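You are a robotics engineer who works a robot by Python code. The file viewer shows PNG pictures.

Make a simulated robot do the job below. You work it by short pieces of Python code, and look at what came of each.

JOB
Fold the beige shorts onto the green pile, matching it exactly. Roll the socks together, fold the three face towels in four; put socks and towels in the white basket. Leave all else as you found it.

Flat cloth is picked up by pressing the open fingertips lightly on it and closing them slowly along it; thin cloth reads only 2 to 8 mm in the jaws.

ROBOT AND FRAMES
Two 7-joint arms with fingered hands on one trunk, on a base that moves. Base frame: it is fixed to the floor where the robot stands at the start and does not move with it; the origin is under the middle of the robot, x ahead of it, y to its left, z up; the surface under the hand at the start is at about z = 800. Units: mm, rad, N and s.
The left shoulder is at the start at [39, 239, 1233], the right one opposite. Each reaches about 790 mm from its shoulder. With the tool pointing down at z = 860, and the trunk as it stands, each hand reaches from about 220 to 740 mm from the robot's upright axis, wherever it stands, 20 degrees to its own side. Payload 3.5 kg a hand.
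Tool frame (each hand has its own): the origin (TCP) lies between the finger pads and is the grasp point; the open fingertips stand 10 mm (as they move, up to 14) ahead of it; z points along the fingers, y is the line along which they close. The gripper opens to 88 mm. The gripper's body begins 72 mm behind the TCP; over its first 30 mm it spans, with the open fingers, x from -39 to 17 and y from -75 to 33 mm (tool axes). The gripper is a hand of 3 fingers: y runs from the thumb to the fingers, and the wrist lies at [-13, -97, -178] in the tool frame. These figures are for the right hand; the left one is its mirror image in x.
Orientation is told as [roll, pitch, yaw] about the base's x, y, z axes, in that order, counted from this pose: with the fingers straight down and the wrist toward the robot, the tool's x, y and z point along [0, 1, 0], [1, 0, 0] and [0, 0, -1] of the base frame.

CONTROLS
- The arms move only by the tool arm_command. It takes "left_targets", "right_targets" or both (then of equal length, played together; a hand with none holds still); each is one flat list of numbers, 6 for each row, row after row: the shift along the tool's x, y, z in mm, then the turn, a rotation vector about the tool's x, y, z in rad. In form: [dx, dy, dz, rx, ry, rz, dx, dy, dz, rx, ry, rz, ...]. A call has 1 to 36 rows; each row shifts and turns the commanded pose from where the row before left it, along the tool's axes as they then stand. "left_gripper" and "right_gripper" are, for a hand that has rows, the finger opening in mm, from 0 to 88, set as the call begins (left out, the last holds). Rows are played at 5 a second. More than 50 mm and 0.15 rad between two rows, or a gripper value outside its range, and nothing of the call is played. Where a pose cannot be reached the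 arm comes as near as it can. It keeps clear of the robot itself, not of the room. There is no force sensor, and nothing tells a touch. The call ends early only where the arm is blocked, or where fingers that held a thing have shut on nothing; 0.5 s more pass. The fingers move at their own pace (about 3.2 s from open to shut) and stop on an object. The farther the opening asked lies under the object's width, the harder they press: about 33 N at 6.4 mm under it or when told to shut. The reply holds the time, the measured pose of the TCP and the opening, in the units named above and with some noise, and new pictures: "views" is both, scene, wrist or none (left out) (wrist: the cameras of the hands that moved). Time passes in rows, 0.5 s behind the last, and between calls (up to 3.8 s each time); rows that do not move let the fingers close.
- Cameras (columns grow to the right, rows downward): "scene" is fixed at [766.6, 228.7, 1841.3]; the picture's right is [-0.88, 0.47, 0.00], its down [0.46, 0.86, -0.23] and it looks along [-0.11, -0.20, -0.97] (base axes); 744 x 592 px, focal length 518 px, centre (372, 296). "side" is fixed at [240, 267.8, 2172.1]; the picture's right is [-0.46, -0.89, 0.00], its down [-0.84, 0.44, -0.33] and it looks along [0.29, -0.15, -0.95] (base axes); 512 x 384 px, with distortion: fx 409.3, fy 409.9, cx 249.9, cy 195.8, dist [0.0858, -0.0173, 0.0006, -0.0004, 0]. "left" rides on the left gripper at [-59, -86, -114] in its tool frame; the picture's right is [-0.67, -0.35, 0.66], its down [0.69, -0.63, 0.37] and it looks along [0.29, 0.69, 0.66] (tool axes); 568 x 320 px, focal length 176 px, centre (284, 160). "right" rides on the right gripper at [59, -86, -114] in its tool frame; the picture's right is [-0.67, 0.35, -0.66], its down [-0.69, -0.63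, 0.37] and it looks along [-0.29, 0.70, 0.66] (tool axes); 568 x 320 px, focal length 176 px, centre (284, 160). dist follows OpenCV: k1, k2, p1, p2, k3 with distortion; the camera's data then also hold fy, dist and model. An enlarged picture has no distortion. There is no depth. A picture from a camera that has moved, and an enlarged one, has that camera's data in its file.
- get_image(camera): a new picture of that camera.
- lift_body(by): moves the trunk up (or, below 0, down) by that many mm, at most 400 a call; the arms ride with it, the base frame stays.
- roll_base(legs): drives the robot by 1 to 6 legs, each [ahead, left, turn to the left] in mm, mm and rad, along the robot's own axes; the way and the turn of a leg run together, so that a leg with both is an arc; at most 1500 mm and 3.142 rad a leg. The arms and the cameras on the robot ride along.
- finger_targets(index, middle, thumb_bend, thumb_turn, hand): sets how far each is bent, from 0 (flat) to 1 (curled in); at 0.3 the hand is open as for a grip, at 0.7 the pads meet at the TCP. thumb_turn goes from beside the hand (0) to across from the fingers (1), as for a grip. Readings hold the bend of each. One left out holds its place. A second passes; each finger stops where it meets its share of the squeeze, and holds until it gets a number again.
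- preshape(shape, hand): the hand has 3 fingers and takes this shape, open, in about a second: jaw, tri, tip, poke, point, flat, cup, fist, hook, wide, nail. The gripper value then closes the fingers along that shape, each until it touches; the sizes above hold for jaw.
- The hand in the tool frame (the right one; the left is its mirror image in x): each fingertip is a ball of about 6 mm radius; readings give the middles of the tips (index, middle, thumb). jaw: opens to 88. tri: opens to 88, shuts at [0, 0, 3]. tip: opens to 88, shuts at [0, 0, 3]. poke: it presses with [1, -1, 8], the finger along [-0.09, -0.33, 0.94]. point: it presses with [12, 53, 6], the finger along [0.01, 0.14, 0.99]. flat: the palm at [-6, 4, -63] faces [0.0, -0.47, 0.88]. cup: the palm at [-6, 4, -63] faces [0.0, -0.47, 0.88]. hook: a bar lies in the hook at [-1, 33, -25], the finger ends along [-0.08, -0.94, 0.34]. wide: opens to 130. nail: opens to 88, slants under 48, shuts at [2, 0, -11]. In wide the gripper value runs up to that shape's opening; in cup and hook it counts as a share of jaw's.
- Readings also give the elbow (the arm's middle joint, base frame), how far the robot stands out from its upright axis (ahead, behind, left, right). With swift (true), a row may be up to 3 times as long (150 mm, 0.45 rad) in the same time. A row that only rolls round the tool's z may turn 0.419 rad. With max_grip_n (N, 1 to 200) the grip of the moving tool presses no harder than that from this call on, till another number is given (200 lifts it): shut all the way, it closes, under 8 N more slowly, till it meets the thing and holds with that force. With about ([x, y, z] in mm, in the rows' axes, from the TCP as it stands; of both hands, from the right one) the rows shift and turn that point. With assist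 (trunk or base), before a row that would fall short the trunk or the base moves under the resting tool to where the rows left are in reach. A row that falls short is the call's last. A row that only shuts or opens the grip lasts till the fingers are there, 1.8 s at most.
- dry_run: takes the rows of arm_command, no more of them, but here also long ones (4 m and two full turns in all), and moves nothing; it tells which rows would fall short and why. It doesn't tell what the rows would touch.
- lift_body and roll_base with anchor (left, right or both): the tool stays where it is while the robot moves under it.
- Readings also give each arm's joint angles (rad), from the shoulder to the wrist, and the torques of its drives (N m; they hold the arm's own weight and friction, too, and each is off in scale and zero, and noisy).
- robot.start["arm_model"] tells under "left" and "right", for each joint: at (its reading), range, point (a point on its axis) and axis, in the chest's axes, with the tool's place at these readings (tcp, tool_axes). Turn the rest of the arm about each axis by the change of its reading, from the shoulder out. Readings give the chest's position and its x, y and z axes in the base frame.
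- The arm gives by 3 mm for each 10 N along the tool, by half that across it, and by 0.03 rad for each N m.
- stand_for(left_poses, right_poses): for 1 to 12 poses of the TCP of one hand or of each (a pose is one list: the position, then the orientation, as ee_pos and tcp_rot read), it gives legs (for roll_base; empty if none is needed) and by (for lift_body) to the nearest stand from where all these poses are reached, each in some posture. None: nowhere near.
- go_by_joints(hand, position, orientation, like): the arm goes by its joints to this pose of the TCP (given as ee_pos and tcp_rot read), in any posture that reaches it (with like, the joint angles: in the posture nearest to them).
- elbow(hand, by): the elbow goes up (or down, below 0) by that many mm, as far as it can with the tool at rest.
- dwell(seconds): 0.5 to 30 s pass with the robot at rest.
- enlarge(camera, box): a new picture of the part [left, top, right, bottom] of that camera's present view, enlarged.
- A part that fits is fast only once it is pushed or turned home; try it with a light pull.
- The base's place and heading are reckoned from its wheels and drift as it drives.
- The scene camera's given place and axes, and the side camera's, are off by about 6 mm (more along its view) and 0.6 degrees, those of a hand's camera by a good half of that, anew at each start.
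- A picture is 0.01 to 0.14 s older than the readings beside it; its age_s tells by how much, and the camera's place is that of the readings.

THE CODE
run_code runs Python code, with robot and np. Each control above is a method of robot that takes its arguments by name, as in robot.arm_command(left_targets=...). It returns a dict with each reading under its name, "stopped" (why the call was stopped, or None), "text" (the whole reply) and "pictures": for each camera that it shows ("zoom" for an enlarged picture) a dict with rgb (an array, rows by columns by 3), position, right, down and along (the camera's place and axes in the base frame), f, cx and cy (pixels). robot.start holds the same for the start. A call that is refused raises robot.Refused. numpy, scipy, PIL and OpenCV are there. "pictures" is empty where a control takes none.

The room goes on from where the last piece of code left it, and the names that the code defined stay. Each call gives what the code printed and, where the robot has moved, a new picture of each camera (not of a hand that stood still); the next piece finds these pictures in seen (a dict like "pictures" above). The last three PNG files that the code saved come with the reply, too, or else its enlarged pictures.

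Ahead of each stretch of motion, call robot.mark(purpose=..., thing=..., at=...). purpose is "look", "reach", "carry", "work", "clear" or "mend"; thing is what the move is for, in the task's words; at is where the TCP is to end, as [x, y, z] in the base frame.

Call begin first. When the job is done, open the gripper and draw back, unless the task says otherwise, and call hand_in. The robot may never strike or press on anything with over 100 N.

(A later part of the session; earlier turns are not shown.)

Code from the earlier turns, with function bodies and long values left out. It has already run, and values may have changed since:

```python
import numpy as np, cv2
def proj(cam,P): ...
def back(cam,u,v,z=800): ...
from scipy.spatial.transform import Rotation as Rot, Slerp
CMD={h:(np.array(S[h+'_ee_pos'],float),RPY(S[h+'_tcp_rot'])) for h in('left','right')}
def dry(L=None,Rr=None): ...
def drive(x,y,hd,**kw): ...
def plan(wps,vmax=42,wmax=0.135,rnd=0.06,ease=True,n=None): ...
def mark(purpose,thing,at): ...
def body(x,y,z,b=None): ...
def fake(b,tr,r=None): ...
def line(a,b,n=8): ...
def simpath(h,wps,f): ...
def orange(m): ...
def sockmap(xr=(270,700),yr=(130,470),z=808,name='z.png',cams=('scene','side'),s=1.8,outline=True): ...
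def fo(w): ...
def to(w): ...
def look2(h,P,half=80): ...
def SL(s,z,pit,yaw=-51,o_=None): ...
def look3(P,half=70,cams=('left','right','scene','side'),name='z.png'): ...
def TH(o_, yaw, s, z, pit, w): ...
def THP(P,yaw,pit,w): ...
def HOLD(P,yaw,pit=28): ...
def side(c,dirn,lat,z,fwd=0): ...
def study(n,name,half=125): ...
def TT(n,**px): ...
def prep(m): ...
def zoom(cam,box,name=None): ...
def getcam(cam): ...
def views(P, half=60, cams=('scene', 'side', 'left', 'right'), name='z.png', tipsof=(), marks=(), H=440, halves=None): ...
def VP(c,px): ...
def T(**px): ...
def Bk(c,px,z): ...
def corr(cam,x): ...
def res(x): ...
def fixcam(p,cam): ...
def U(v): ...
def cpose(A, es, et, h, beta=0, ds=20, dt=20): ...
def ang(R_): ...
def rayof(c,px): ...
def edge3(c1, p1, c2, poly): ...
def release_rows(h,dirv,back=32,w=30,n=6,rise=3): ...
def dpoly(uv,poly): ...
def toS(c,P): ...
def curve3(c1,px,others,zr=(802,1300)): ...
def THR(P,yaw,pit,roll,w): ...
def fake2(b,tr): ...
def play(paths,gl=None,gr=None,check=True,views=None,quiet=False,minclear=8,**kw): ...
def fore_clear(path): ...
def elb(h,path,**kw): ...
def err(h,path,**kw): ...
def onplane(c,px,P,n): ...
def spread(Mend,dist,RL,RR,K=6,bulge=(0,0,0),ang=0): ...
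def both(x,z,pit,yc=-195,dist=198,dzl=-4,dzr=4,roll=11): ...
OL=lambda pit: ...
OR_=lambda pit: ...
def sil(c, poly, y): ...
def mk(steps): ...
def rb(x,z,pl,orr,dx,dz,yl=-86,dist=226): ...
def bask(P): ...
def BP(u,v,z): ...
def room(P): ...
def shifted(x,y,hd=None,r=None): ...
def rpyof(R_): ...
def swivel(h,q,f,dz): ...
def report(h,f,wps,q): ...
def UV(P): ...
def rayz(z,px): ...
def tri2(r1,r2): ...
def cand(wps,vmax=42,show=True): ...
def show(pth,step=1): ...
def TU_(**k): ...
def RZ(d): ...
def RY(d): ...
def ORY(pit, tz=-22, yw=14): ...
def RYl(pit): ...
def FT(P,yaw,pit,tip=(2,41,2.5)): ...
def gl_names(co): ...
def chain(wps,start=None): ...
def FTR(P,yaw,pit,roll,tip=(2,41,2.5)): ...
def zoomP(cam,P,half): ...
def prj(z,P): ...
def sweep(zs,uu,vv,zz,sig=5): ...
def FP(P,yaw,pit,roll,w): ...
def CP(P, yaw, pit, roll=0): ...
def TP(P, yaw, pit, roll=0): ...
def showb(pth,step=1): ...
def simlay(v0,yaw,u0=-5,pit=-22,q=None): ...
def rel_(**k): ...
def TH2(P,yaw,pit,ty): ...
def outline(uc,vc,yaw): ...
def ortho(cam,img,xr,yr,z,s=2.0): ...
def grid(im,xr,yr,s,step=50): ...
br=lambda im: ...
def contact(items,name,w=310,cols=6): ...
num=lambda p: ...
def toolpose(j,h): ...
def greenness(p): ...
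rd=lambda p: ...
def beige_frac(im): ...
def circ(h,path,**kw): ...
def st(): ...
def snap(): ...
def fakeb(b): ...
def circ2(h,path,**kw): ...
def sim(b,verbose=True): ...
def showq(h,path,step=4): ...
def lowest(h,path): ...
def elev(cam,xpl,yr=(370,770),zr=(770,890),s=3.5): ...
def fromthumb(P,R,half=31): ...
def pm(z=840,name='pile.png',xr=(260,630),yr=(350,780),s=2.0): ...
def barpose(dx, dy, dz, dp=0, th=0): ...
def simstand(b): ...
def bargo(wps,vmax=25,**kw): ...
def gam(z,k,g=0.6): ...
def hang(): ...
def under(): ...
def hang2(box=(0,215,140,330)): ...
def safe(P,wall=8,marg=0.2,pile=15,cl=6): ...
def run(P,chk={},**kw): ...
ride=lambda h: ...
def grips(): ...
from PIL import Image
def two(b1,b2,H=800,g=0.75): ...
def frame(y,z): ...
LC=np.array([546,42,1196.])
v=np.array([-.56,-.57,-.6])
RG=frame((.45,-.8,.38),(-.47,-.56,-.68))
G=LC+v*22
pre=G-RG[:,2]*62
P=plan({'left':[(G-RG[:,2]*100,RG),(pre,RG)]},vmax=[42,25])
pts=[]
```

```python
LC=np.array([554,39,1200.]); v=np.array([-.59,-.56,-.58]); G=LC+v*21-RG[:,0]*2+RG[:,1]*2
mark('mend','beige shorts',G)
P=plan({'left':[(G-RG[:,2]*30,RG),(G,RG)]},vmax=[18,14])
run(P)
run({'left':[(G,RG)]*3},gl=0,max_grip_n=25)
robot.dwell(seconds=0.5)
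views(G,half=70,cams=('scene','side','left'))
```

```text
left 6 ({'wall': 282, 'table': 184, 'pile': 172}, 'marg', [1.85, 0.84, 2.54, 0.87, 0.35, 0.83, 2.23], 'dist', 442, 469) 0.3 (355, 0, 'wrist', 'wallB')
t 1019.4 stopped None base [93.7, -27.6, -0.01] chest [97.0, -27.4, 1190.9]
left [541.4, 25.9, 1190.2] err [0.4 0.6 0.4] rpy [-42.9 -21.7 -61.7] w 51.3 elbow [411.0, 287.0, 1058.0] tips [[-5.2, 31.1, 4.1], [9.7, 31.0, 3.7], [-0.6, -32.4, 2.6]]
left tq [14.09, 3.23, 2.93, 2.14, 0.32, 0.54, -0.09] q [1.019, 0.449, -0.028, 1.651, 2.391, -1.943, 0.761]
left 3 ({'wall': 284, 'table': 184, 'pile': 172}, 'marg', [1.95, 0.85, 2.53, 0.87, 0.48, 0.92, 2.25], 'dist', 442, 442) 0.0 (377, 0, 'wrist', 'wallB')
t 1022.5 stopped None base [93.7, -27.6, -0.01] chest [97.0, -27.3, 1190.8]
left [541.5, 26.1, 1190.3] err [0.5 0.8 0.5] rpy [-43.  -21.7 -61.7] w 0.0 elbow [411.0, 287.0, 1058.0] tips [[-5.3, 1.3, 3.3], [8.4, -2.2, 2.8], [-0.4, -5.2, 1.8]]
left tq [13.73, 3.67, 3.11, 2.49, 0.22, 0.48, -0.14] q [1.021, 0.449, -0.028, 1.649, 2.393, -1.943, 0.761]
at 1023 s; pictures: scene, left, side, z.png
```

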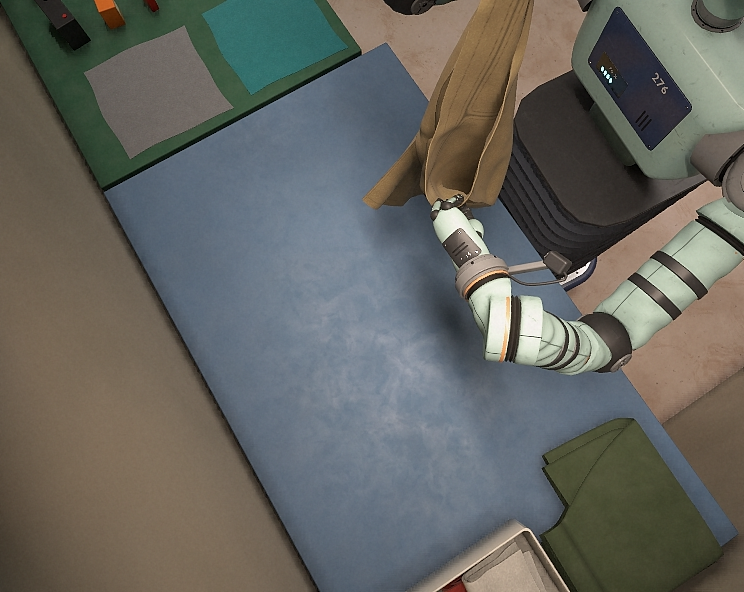

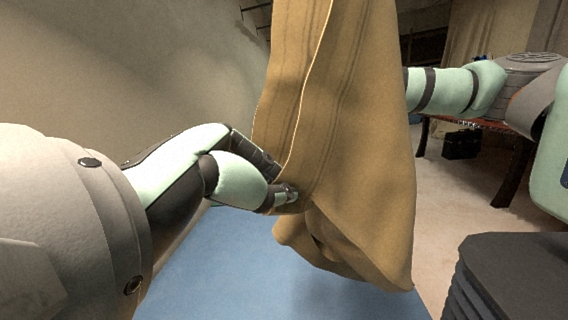

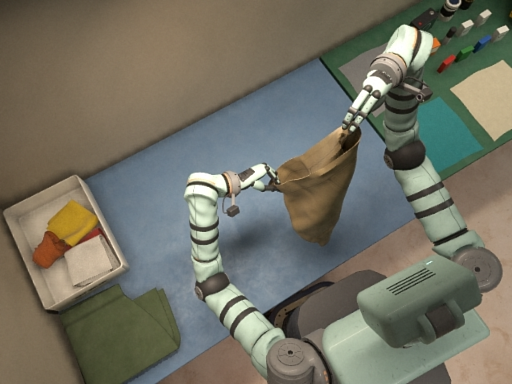

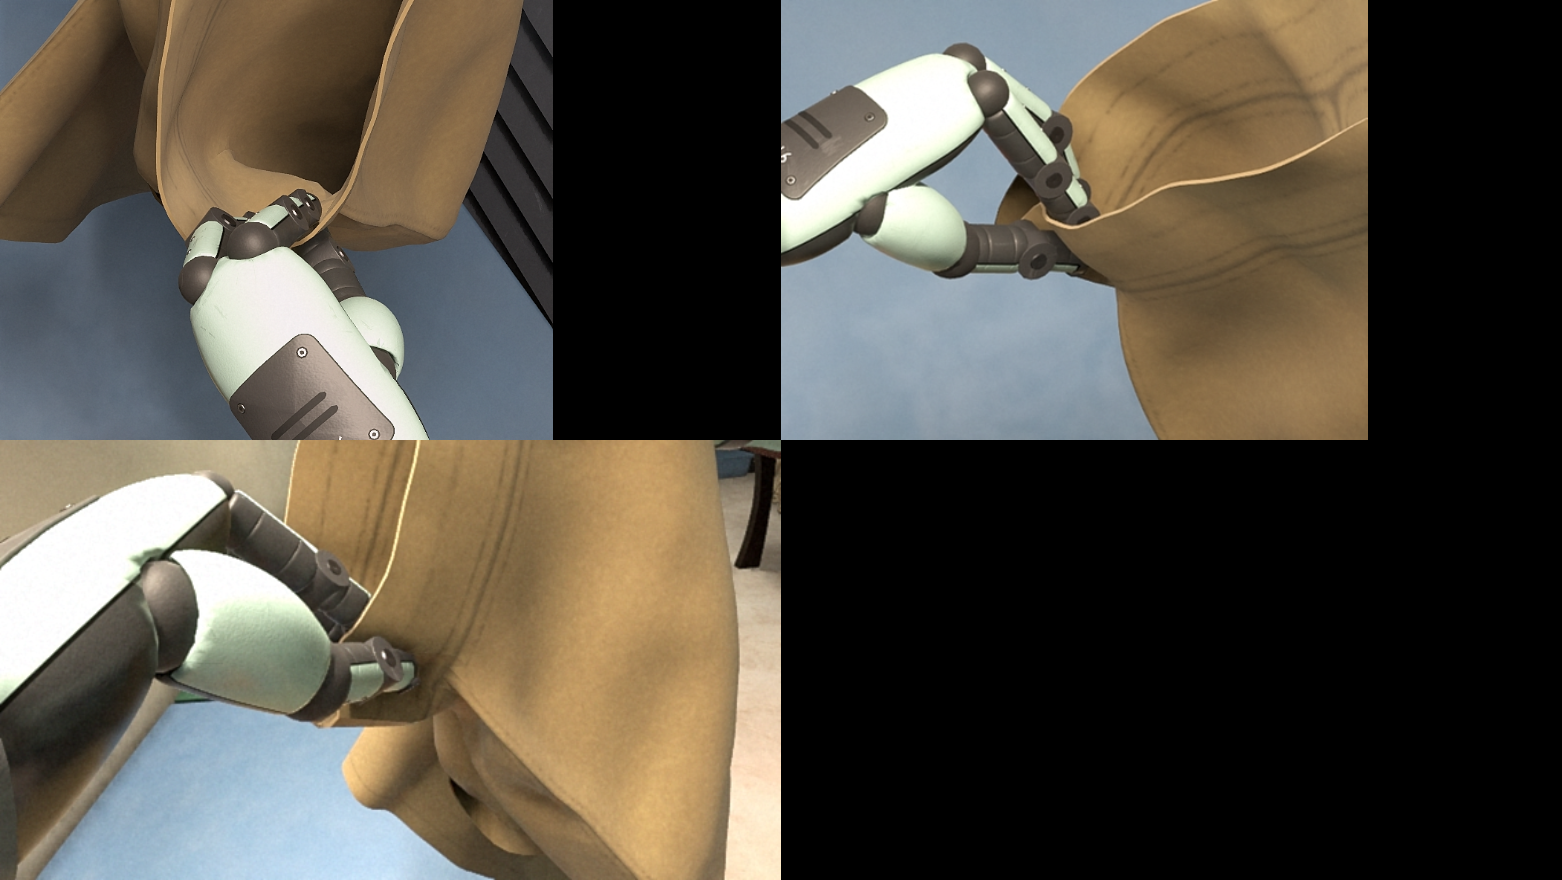

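```python
def mir(R):
    M=np.diag([1,-1,1.]); return M@R@np.diag([-1,1,1.])
RLs=frame((0.55,-0.6,0.58),(0.62,-0.22,-0.75)); RRs=mir(frame((0.6,-0.35,0.7),(0.68,-0.2,-0.7)))
print(np.linalg.det(RRs),RRs.round(2))
midR=Slerp([0,1],Rot.from_matrix([CMD['right'][1],RRs]))(0.5).as_matrix(); midL=Slerp([0,1],Rot.from_matrix([CMD['left'][1],RLs]))(0.5).as_matrix()
P=plan({'left':[((590,115,1280),midL),((660,165,1385),RLs)],'right':[((570,-120,1490),midR),((660,-165,1385),RRs)]},vmax=25,wmax=0.09)
print([round(np.linalg.norm(a[0]-b[0])) for a,b in zip(P['left'],P['right'])])
mark('mend','beige shorts',[660,165,1385])
run(P); robot.dwell(seconds=1)
```

```text
1.0 [[-0.39  0.62  0.68]
 [ 0.91  0.36  0.2 ]
 [-0.12  0.7  -0.7 ]]
[340, 334, 327, 322, 317, 314, 312, 312, 313, 313, 309, 304, 301, 301, 303, 307, 312, 320, 328, 330]
left 20 ({'wall': 236, 'table': 186, 'pile': 173}, 'marg', [1.57, 0.85, 2.41, 0.78, 0.48, 0.86, 2.24], 'dist', 425, 442) 0.3 (369, 19, 'knuckle', 'wallB')
right 20 ({'wall': 725, 'table': 300, 'pile': 539}, 'marg', [1.26, 0.78, 2.36, 0.71, 0.25, 1.1, 2.13], 'dist', 410, 519) 0.2 (391, 19, 'knuckle', 'wallB')
t 1028.2 stopped None base [93.7, -27.6, -0.01] chest [96.8, -27.4, 1191.3]
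left [660.4, 165.9, 1384.3] err [ 0.4  0.9 -0.7] rpy [ 18.7 -37.6 -48.3] w 0.0 elbow [440.0, 310.0, 1186.0] tips [[-5.7, 0.7, 3.1], [8.4, -2.2, 2.8], [-0.3, -5.0, 1.5]]
right [659.6, -164.6, 1385.2] err [-0.4  0.4  0.2] rpy [-10.  -44.8  30.3] w 0.0 elbow [426.0, -389.0, 1201.0] tips [[6.8, -1.2, 1.3], [-8.6, -4.0, 0.6], [0.4, -8.0, 1.9]]
left tq [14.28, 4.77, 2.26, 0.9, -0.15, 0.47, -0.04] q [1.395, 0.641, 0.173, 1.667, 1.574, -1.969, 0.457]
right tq [9.63, 2.56, 3.97, 0.04, -0.47, 0.3, 0.23] q [1.421, 0.742, -0.182, 1.813, 1.269, -1.677, 0.867]
at 1029 s; pictures: scene, right, left, side
```

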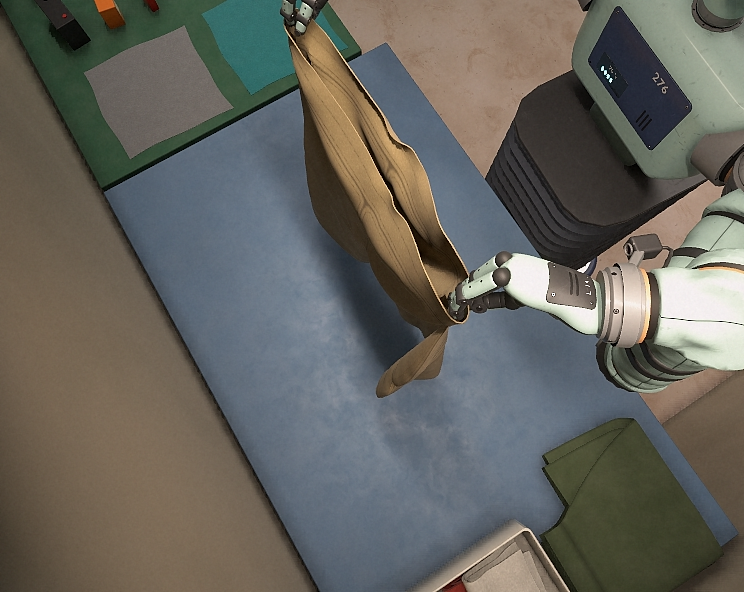

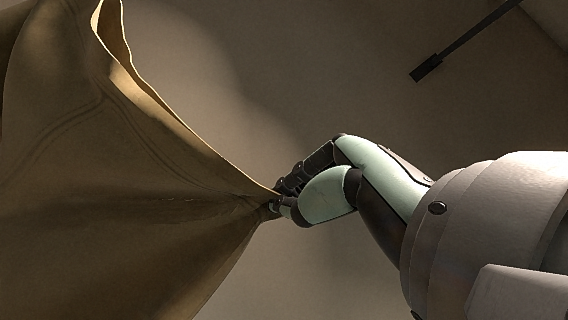

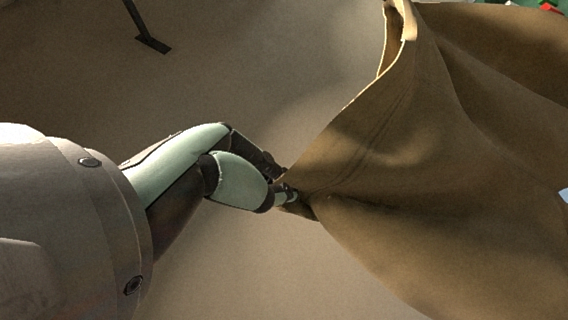

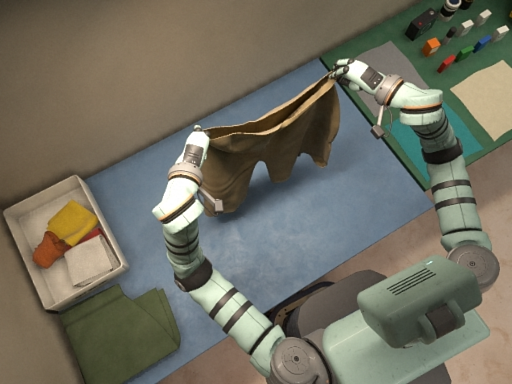

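```python
two([250,0,510,410],[170,50,370,230],850)
```

```text
at 1033 s; pictures: none, as the robot has not moved
```

View z.png

```text
The path z.png is not an absolute path, it should start with `/`. Maybe you meant /z.png?
```

```python
two([250,0,510,410],[170,50,370,230],800)
Image.open('z.png').save('pile.png')
```

```text
at 1033 s; pictures: none, as the robot has not moved
```

```python
two([250,0,510,410],[170,50,370,230],700)
```

```text
at 1033 s; pictures: z.png
```

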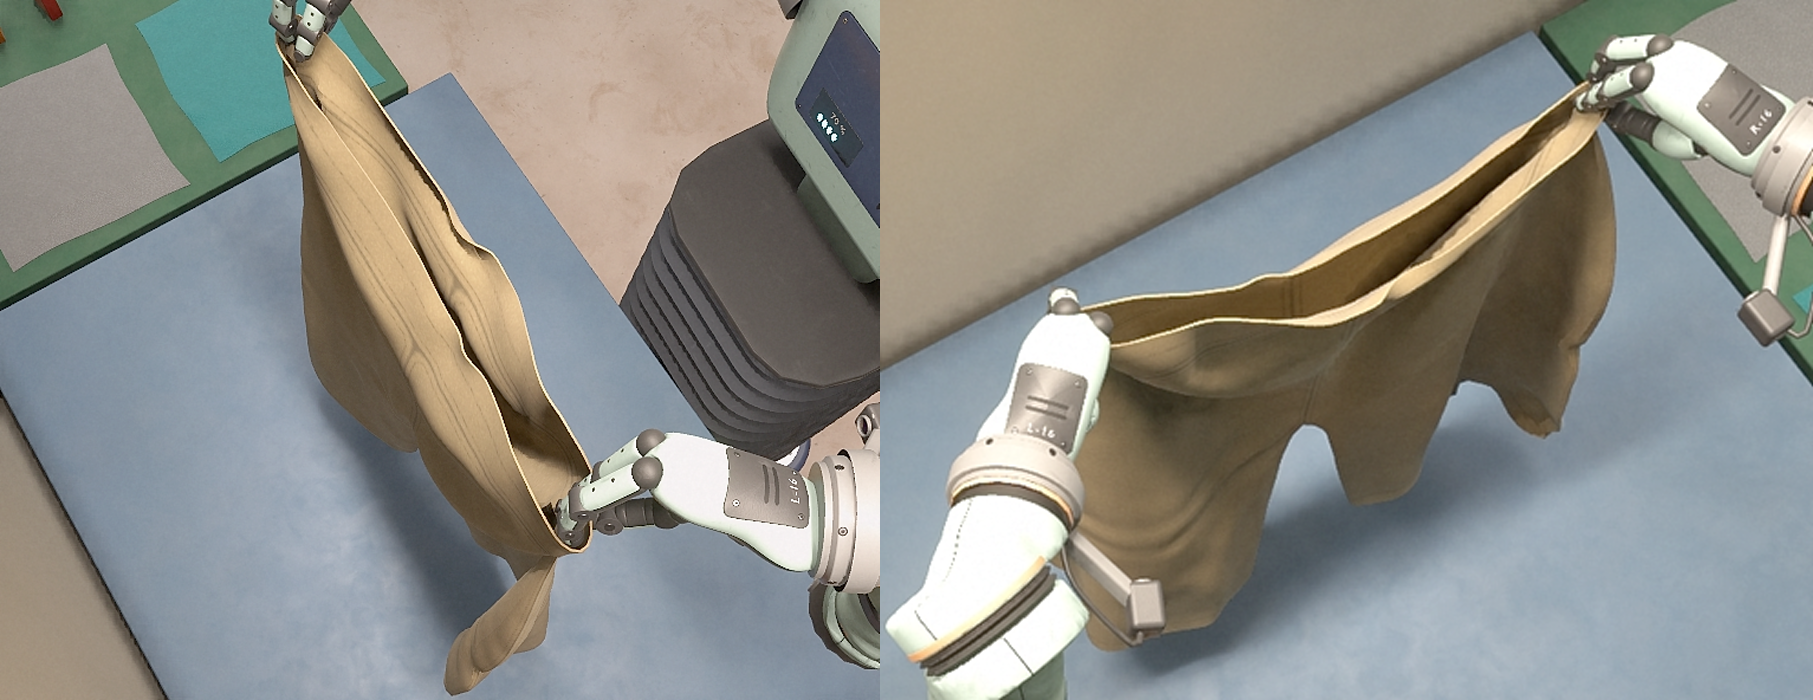

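```python
RLf=frame((0.4,-0.55,0.72),(0.8,-0.15,-0.58)); RRf=mir(frame((0.45,-0.3,0.83),(0.84,-0.15,-0.52)))
for x in (880,860,840):
    P=plan({'left':[((x,180,1345),RLf)],'right':[((x,-180,1345),RRf)]},vmax=25)
    print(x,circ2('left',P['left']),circ2('right',P['right']),dry(L=P['left'],Rr=P['right'])[:100])
P=plan({'left':[((850,180,1345),RLf)],'right':[((850,-180,1345),RRf)]},vmax=22)
mark('mend','beige shorts',[850,180,1345])
run(P); robot.dwell(seconds=1)
two([130,0,430,400],[130,20,370,230],700)
```

```text
880 ({'wall': 248, 'table': 317, 'pile': 285}, 'marg', [1.35, 0.87, 2.33, 0.6, 1.31, 0.91, 2.26], 'dist', 442, 576) ({'wall': 727, 'table': 290, 'pile': 538}, 'marg', [1.42, 0.91, 2.27, 0.72, 1.61, 1.21, 2.16], 'dist', 413, 558) every row is in reach
left fingertips at the last pose, as now bent (base frame): [[880.0, 175.0, 13
860 ({'wall': 248, 'table': 314, 'pile': 283}, 'marg', [1.44, 0.87, 2.33, 0.83, 1.32, 0.92, 2.42], 'dist', 442, 558) ({'wall': 727, 'table': 287, 'pile': 538}, 'marg', [1.5, 0.93, 2.29, 0.72, 1.61, 1.21, 2.16], 'dist', 413, 540) every row is in reach
left fingertips at the last pose, as now bent (base frame): [[860.0, 175.0, 13
840 ({'wall': 248, 'table': 310, 'pile': 280}, 'marg', [1.51, 0.86, 2.33, 0.86, 1.31, 0.91, 2.54], 'dist', 441, 539) ({'wall': 727, 'table': 282, 'pile': 537}, 'marg', [1.55, 0.95, 2.31, 0.72, 1.61, 1.21, 2.16], 'dist', 412, 521) every row is in reach
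left fingertips at the last pose, as now bent (base frame): [[841.0, 175.0, 13
left 11 ({'wall': 248, 'table': 312, 'pile': 282}, 'marg', [1.48, 0.86, 2.33, 0.86, 1.31, 0.91, 2.48], 'dist', 441, 549) 0.1 (194, 10, 'knuckle', 'wallB')
right 11 ({'wall': 727, 'table': 285, 'pile': 538}, 'marg', [1.52, 0.94, 2.3, 0.72, 1.61, 1.21, 2.16], 'dist', 412, 530) 0.1 (216, 10, 'knuckle', 'wallB')
t 1036.0 stopped None base [93.7, -27.6, -0.01] chest [97.8, -27.5, 1191.1]
left [850.9, 180.3, 1343.5] err [ 0.9  0.3 -1.5] rpy [ 33.6 -45.7 -53.4] w 0.0 elbow [454.0, 258.0, 1194.0] tips [[-5.7, 0.7, 3.1], [8.4, -2.2, 2.8], [-0.3, -5.0, 1.5]]
right [850.2, -178.2, 1344.9] err [ 0.2  1.8 -0.1] rpy [-19.9 -56.6  33.6] w 0.0 elbow [445.0, -331.0, 1184.0] tips [[5.6, -0.4, 2.1], [-9.2, -2.9, 0.8], [0.4, -8.0, 1.9]]
left tq [17.01, 8.24, 2.38, 3.76, -0.7, 0.75, -0.3] q [1.48, 0.473, 0.213, 0.969, 1.117, -1.138, -0.501]
right tq [11.27, 5.36, 4.55, 2.1, -1.12, 0.26, 0.05] q [1.44, 0.538, -0.255, 1.122, 0.78, -0.77, 0.216]
at 1037 s; pictures: scene, right, left, side, z.png
```

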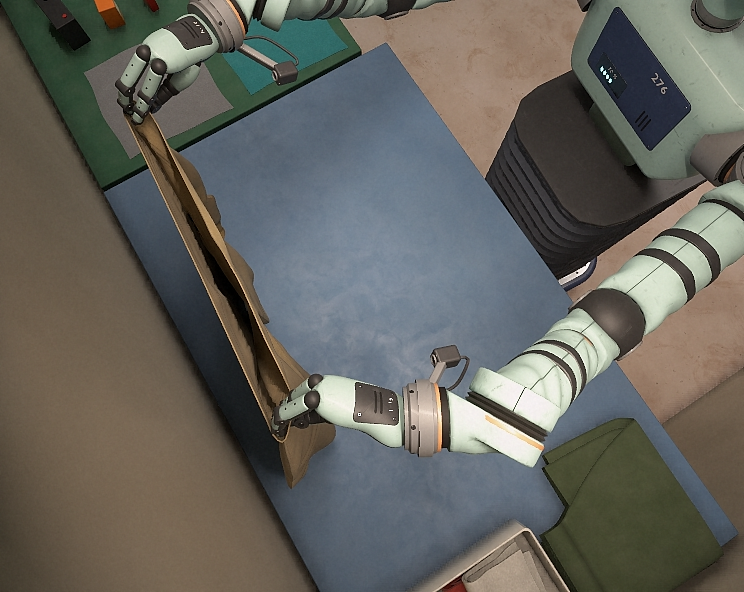

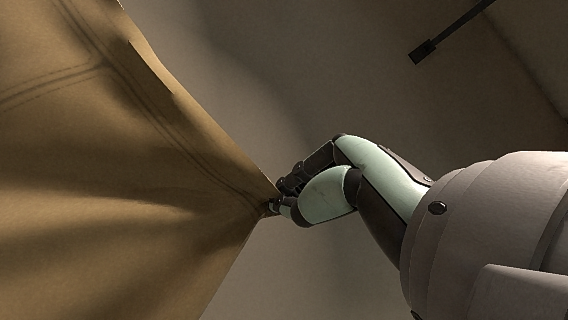

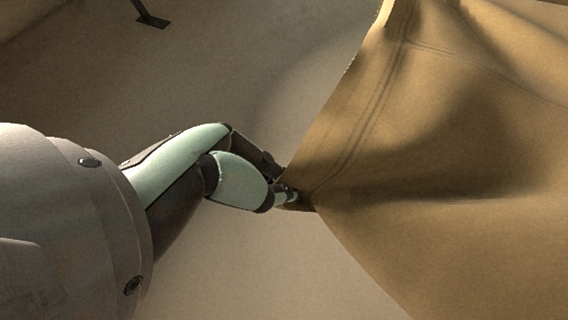

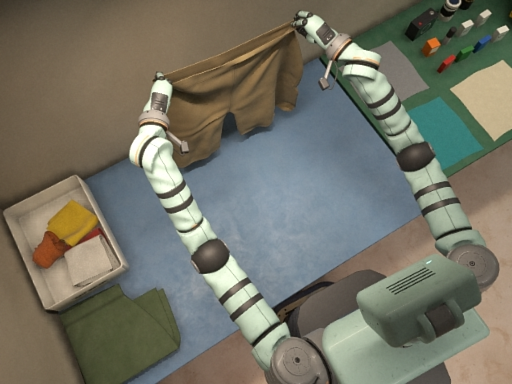

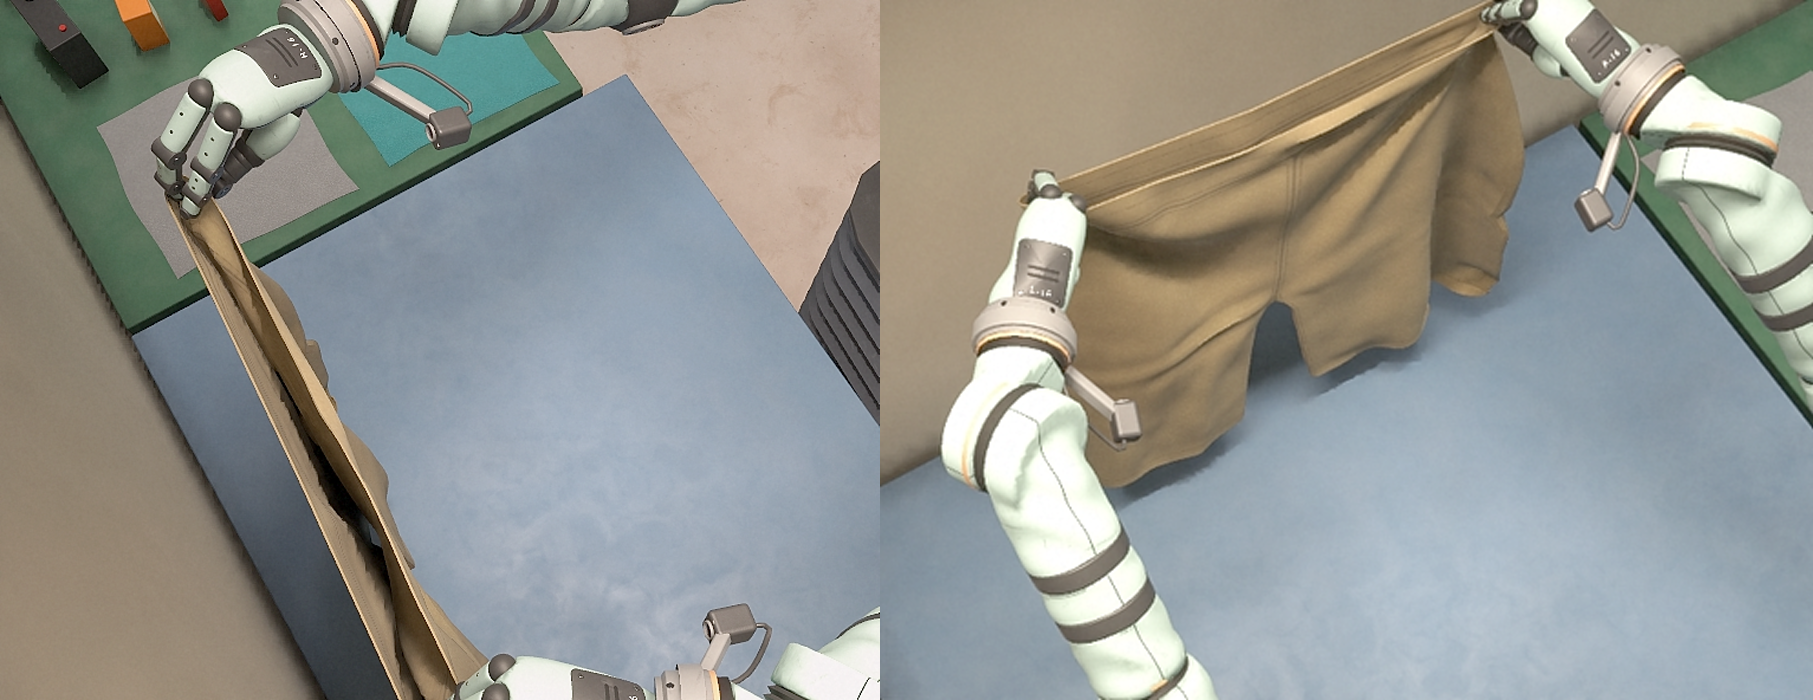

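```python
def both(x,z,half=179,c=0,RL_=None,RR_=None,sk=1.0):
    dx=0.052*half*sk
    return {'left':((x-dx,c+half,z),RLf if RL_ is None else RL_),'right':((x+dx,c-half,z),RRf if RR_ is None else RR_)}
def W2(lst): return {h:[w[h] for w in lst] for h in ('left','right')}
mark('mend','beige shorts',[277,180,812])
P=plan(W2([both(850,1320),both(810,1268),both(685,1145)]),vmax=[14,18,25])
run(P)
drive(-56,-20,0)
```

```text
left 15 ({'wall': 207, 'table': 94, 'pile': 75}, 'marg', [1.5, 0.71, 2.34, 0.46, 1.75, 1.58, 2.5], 'dist', 354, 546) 0.3 (195, 0, 'knuckle', 'wallB')
right 15 ({'wall': 706, 'table': 84, 'pile': 422}, 'marg', [1.53, 0.86, 2.3, 0.49, 2.08, 1.95, 2.54], 'dist', 361, 531) 0.2 (210, 2, 'knuckle', 'wallB')
t 1040.9 stopped None base [93.7, -27.6, -0.01] chest [96.1, -27.5, 1191.3]
left [676.0, 179.2, 1143.6] err [ 0.3  0.2 -1.4] rpy [ 33.6 -45.8 -53.3] w 0.0 elbow [323.0, 280.0, 955.0] tips [[-5.7, 0.7, 3.1], [8.4, -2.2, 2.8], [-0.3, -5.0, 1.5]]
right [694.3, -177.3, 1144.4] err [-0.   1.7 -0.6] rpy [-19.8 -56.6  33.6] w 0.0 elbow [323.0, -372.0, 973.0] tips [[5.6, -0.4, 2.1], [-9.2, -2.9, 0.8], [0.4, -8.0, 1.9]]
left tq [10.32, 4.89, 3.11, 3.22, -0.54, 0.42, -0.19] q [0.614, 0.29, 0.239, 2.054, 1.087, -1.285, -0.248]
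right tq [7.91, 3.24, 4.21, 2.82, -0.84, -0.14, 0.12] q [0.646, 0.447, -0.182, 2.023, 0.422, -0.906, 0.456]
t 1042.9 stopped None base [-57.8, -18.1, -0.004] chest [-56.3, -19.6, 1191.3]
left [522.8, 191.2, 1144.0] err [0. 0. 0.] rpy [ 33.6 -45.8 -52.9] w 0.0 elbow [170.0, 290.0, 955.0] tips [[-5.7, 0.7, 3.1], [8.4, -2.2, 2.8], [-0.3, -5.0, 1.5]]
right [543.3, -165.3, 1144.2] err [0. 0. 0.] rpy [-19.8 -56.6  34. ] w 0.0 elbow [174.0, -363.0, 973.0] tips [[5.6, -0.4, 2.1], [-9.2, -2.9, 0.8], [0.4, -8.0, 1.9]]
at 1043 s; pictures: scene, right, left, side
```

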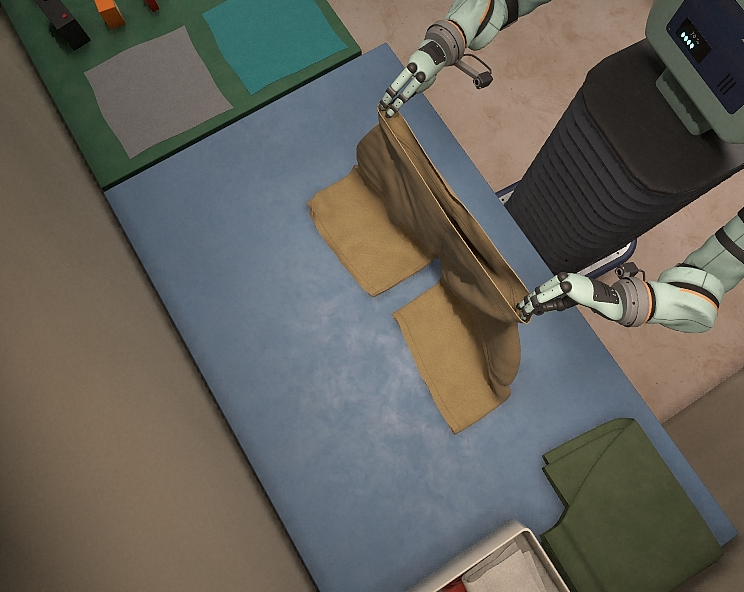

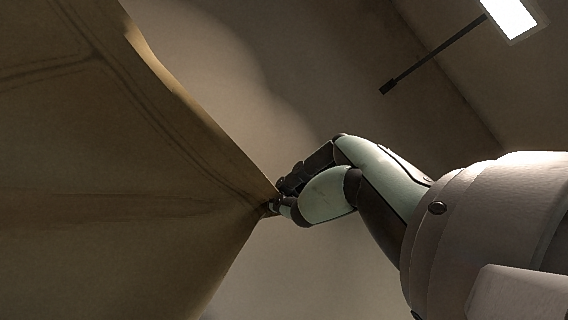

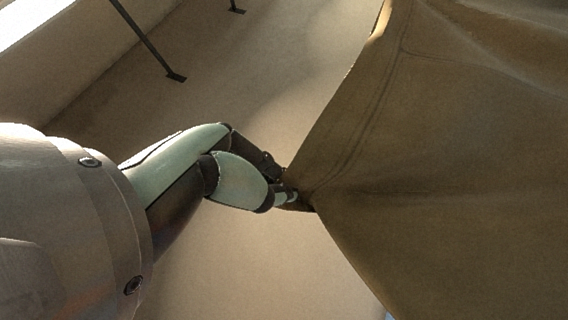

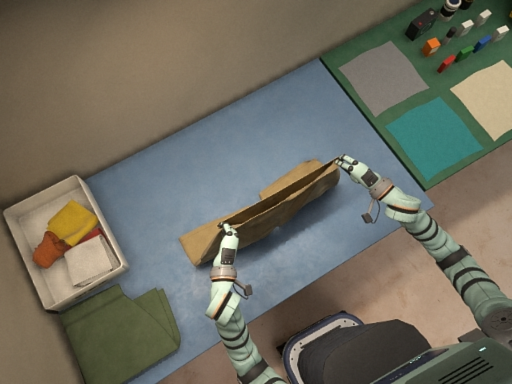

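```python
two([290,90,560,450],[160,140,360,280],700)
cs=getcam('scene')
for n,px in dict(Rout=(308,203),Rin=(373,296),Lin=(393,315),Lout=(455,434)).items(): print(n,back(cs,*px,803).round())
```

```text
Rout [ 682. -237.  803.]
Rin [656.   9. 803.]
Lin [639.  64. 803.]
Lout [646. 326. 803.]
at 1045 s; pictures: z.png
```

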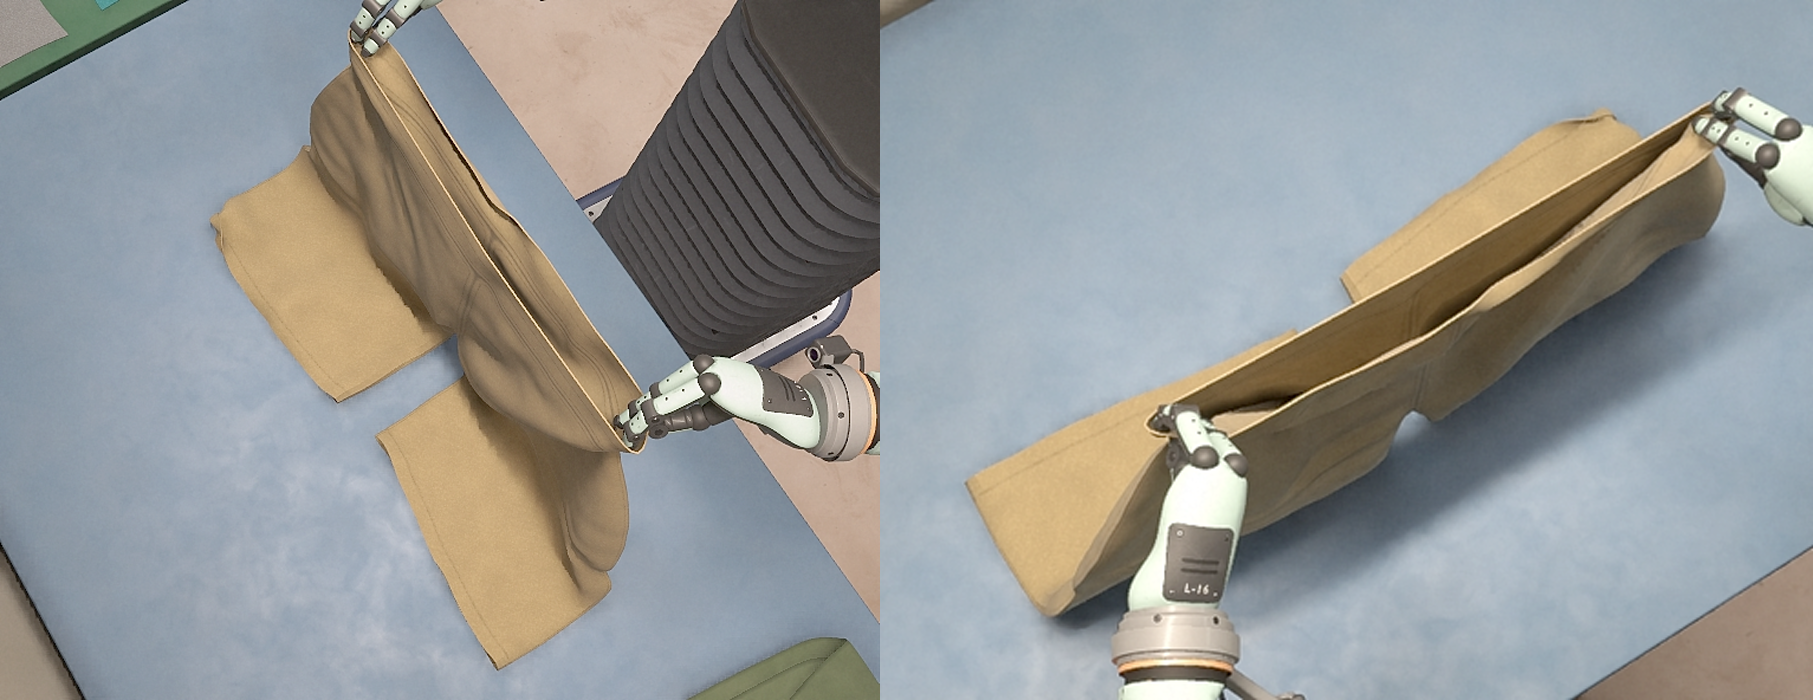

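```python
RLg=frame((0.3,-0.55,0.78),(0.87,-0.15,-0.47)); RRg=mir(frame((0.4,-0.3,0.86),(0.88,-0.15,-0.45)))
mark('mend','beige shorts',[780,190,1335])
P=plan(W2([both(640,1295,c=10,RL_=RLg,RR_=RRg),both(690,1335,c=8,RL_=RLg,RR_=RRg),both(728,1335,c=8,RL_=RLg,RR_=RRg)]),vmax=[22,16,12])
run(P)
drive(5,-20,0)
robot.dwell(seconds=3)
```

```text
left 18 ({'wall': 192, 'table': 135, 'pile': 121}, 'marg', [1.5, 0.69, 2.32, 0.48, 1.71, 1.59, 2.21], 'dist', 358, 557) 0.1 (307, 0, 'cam', 'table')
right 18 ({'wall': 690, 'table': 152, 'pile': 431}, 'marg', [1.45, 0.85, 2.2, 0.51, 2.03, 1.96, 2.55], 'dist', 366, 560) 0.1 (302, 0, 'cam', 'table')
t 1049.2 stopped None base [-57.6, -18.1, -0.004] chest [-53.2, -19.6, 1191.1]
left [720.7, 185.9, 1333.8] err [ 2.  -1.1 -1.2] rpy [ 43.1 -50.  -60.5] w 0.0 elbow [302.0, 260.0, 1184.0] tips [[-5.0, 1.1, 3.4], [8.4, -2.2, 2.8], [-0.8, -3.9, 1.3]]
right [739.6, -170.5, 1334.7] err [ 2.3  0.5 -0.3] rpy [-24.9 -60.1  37.9] w 0.0 elbow [299.0, -308.0, 1201.0] tips [[5.6, -0.4, 2.1], [-9.2, -2.9, 0.8], [0.4, -8.0, 1.9]]
left tq [16.86, 7.62, 2.09, 4.07, -0.35, 0.9, -0.21] q [1.457, 0.436, 0.227, 0.895, 1.164, -0.927, -0.771]
right tq [12.1, 5.12, 3.71, 2.56, -0.41, 0.56, 0.08] q [1.508, 0.522, -0.351, 0.862, 0.824, -0.463, 0.009]
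t 1050.8 stopped None base [1.0, -20.1, 0.002] chest [13.3, -22.2, 1191.0]
left [786.1, 187.3, 1332.1] err [0. 0. 0.] rpy [ 42.9 -50.  -60. ] w 0.0 elbow [364.0, 260.0, 1183.0] tips [[-5.0, 1.1, 3.4], [8.4, -2.2, 2.8], [-0.8, -3.9, 1.3]]
right [806.9, -168.9, 1332.8] err [0. 0. 0.] rpy [-24.8 -60.   38. ] w 0.0 elbow [364.0, -309.0, 1201.0] tips [[5.6, -0.4, 2.1], [-9.2, -2.9, 0.8], [0.4, -8.0, 1.9]]
at 1054 s; pictures: scene, right, left, side
```

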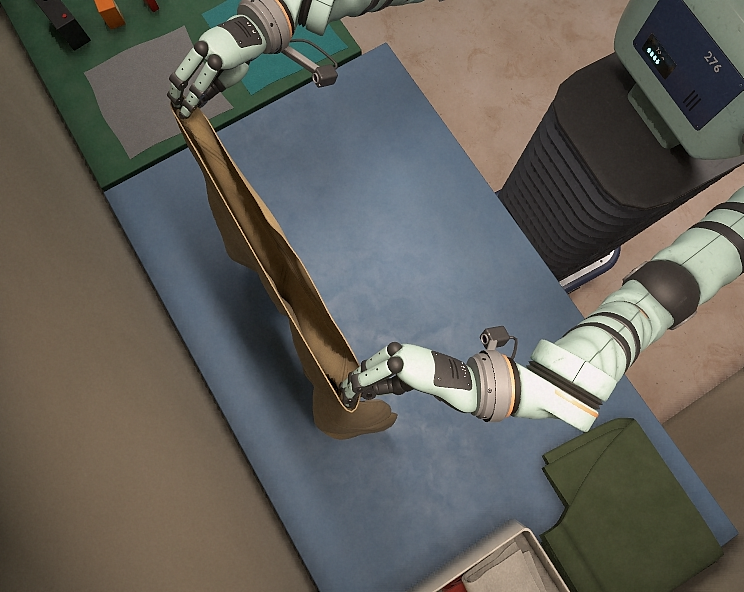

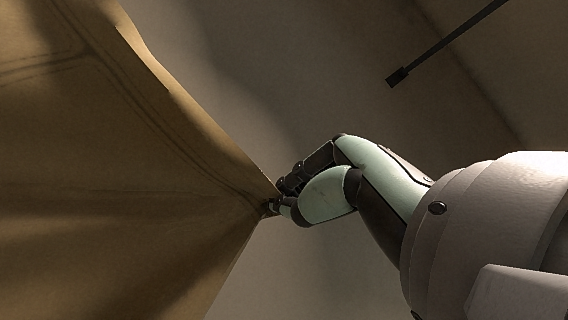

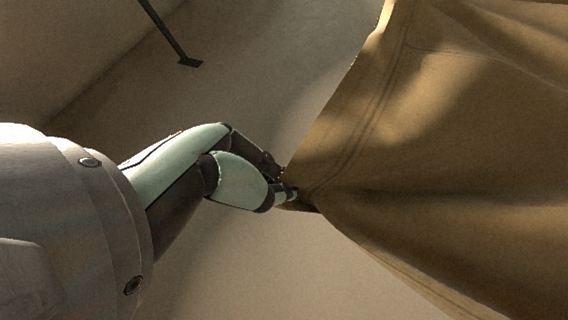

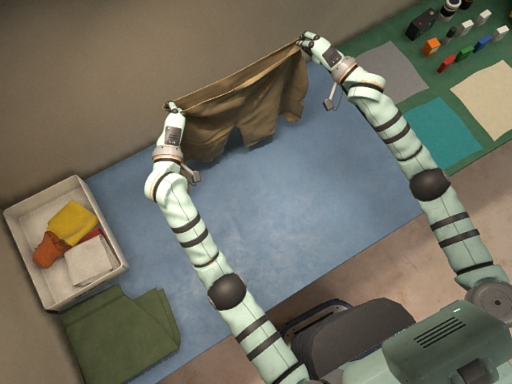

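```python
two([220,220,440,460],[170,60,330,180],700)
```

```text
at 1058 s; pictures: z.png
```

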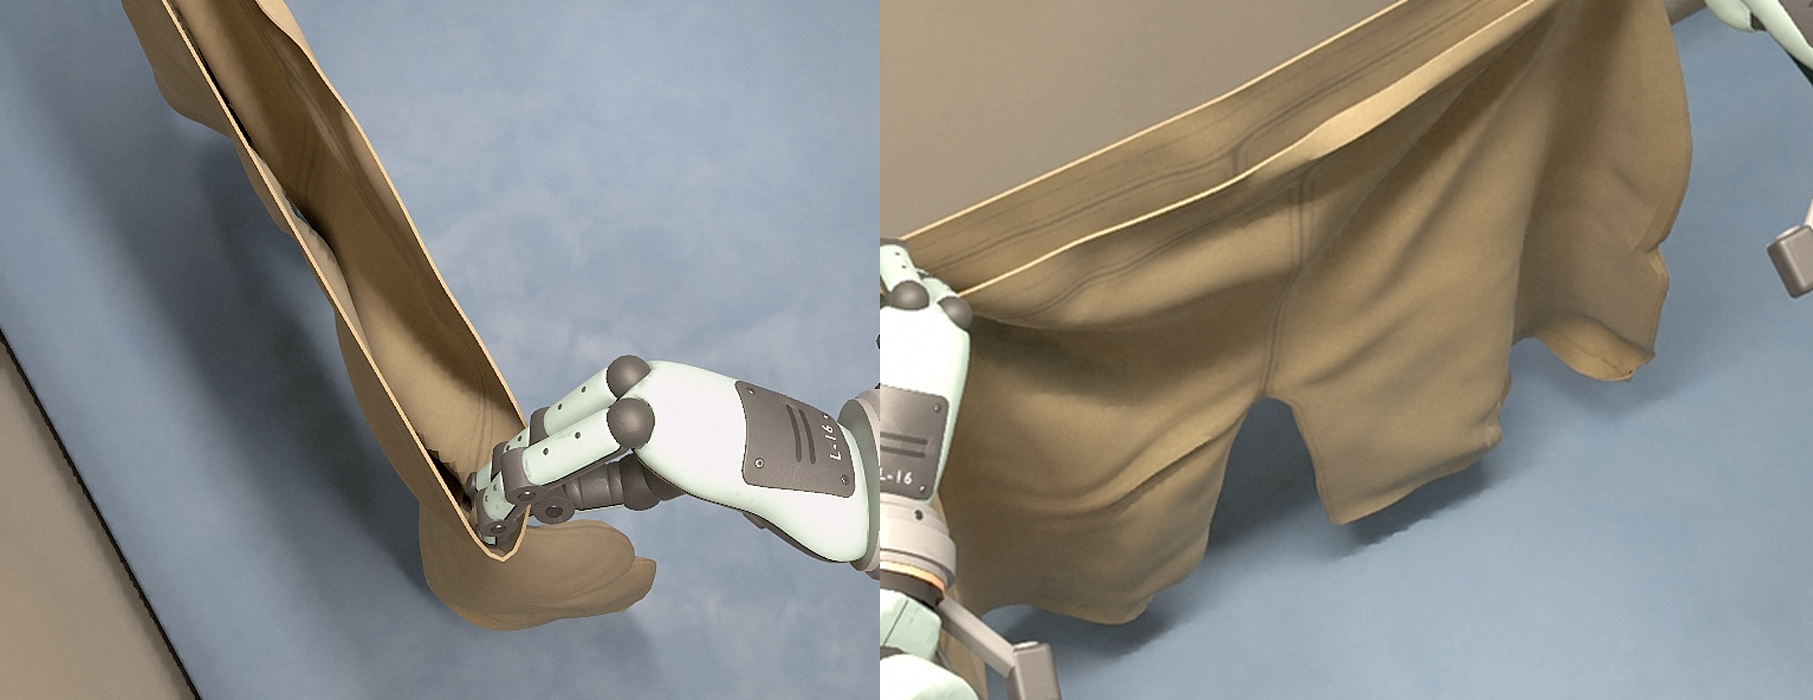

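```python
mark('mend','beige shorts',[695,187,1240])
drive(96,-20,0)
robot.dwell(seconds=2.5)
print(CMD['left'][0],CMD['right'][0])
P=plan(W2([both(870,1290,c=8,RL_=RLg,RR_=RRg),both(820,1255,c=8,RL_=RLg,RR_=RRg),both(705,1240,c=8,RL_=RLg,RR_=RRg)]),vmax=[14,14,14])
run(P)
robot.dwell(seconds=0.5)
two([200,120,480,460],[160,70,340,230],700)
```

```text
t 1059.8 stopped None base [103.9, -21.4, -0.003] chest [105.7, -22.0, 1191.1]
left [879.6, 185.1, 1332.2] err [0. 0. 0.] rpy [ 43.  -50.  -60.2] w 0.0 elbow [458.0, 259.0, 1183.0] tips [[-5.0, 1.1, 3.4], [8.4, -2.2, 2.8], [-0.8, -3.9, 1.3]]
right [899.3, -169.3, 1333.9] err [0. 0. 0.] rpy [-25.  -60.1  38. ] w 0.0 elbow [457.0, -309.0, 1202.0] tips [[5.6, -0.4, 2.1], [-9.2, -2.9, 0.8], [0.4, -8.0, 1.9]]
[ 879.6  185.1 1332.2] [ 899.3 -169.3 1333.9]
left 18 ({'wall': 206, 'table': 141, 'pile': 118}, 'marg', [1.52, 0.76, 2.32, 0.52, 1.7, 1.57, 2.22], 'dist', 367, 555) 0.4 (172, 0, 'knuckle', 'wallB')
right 18 ({'wall': 703, 'table': 131, 'pile': 439}, 'marg', [1.47, 0.86, 2.22, 0.52, 2.05, 1.83, 2.55], 'dist', 368, 558) 0.3 (172, 0, 'knuckle', 'wallB')
t 1066.7 stopped None base [103.6, -21.4, -0.003] chest [102.2, -22.0, 1191.2]
left [693.6, 185.4, 1240.0] err [-2.1 -1.6  0. ] rpy [ 43.1 -50.1 -60.3] w 0.0 elbow [375.0, 296.0, 1003.0] tips [[-5.0, 1.1, 3.4], [8.4, -2.2, 2.8], [-0.8, -3.9, 1.3]]
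right [711.3, -169.9, 1241.0] err [-3.   1.1  1. ] rpy [-24.9 -60.1  38. ] w 0.0 elbow [380.0, -358.0, 1019.0] tips [[5.6, -0.4, 2.1], [-9.2, -2.9, 0.8], [0.4, -8.0, 1.9]]
left tq [12.56, 5.52, 3.22, 2.25, -0.54, 0.5, -0.16] q [0.819, 0.367, 0.244, 2.002, 1.093, -1.288, -0.195]
right tq [8.27, 3.01, 4.0, 2.37, -0.9, 0.02, 0.16] q [0.853, 0.469, -0.11, 1.995, 0.543, -1.047, 0.454]
at 1067 s; pictures: scene, right, left, side, z.png
```

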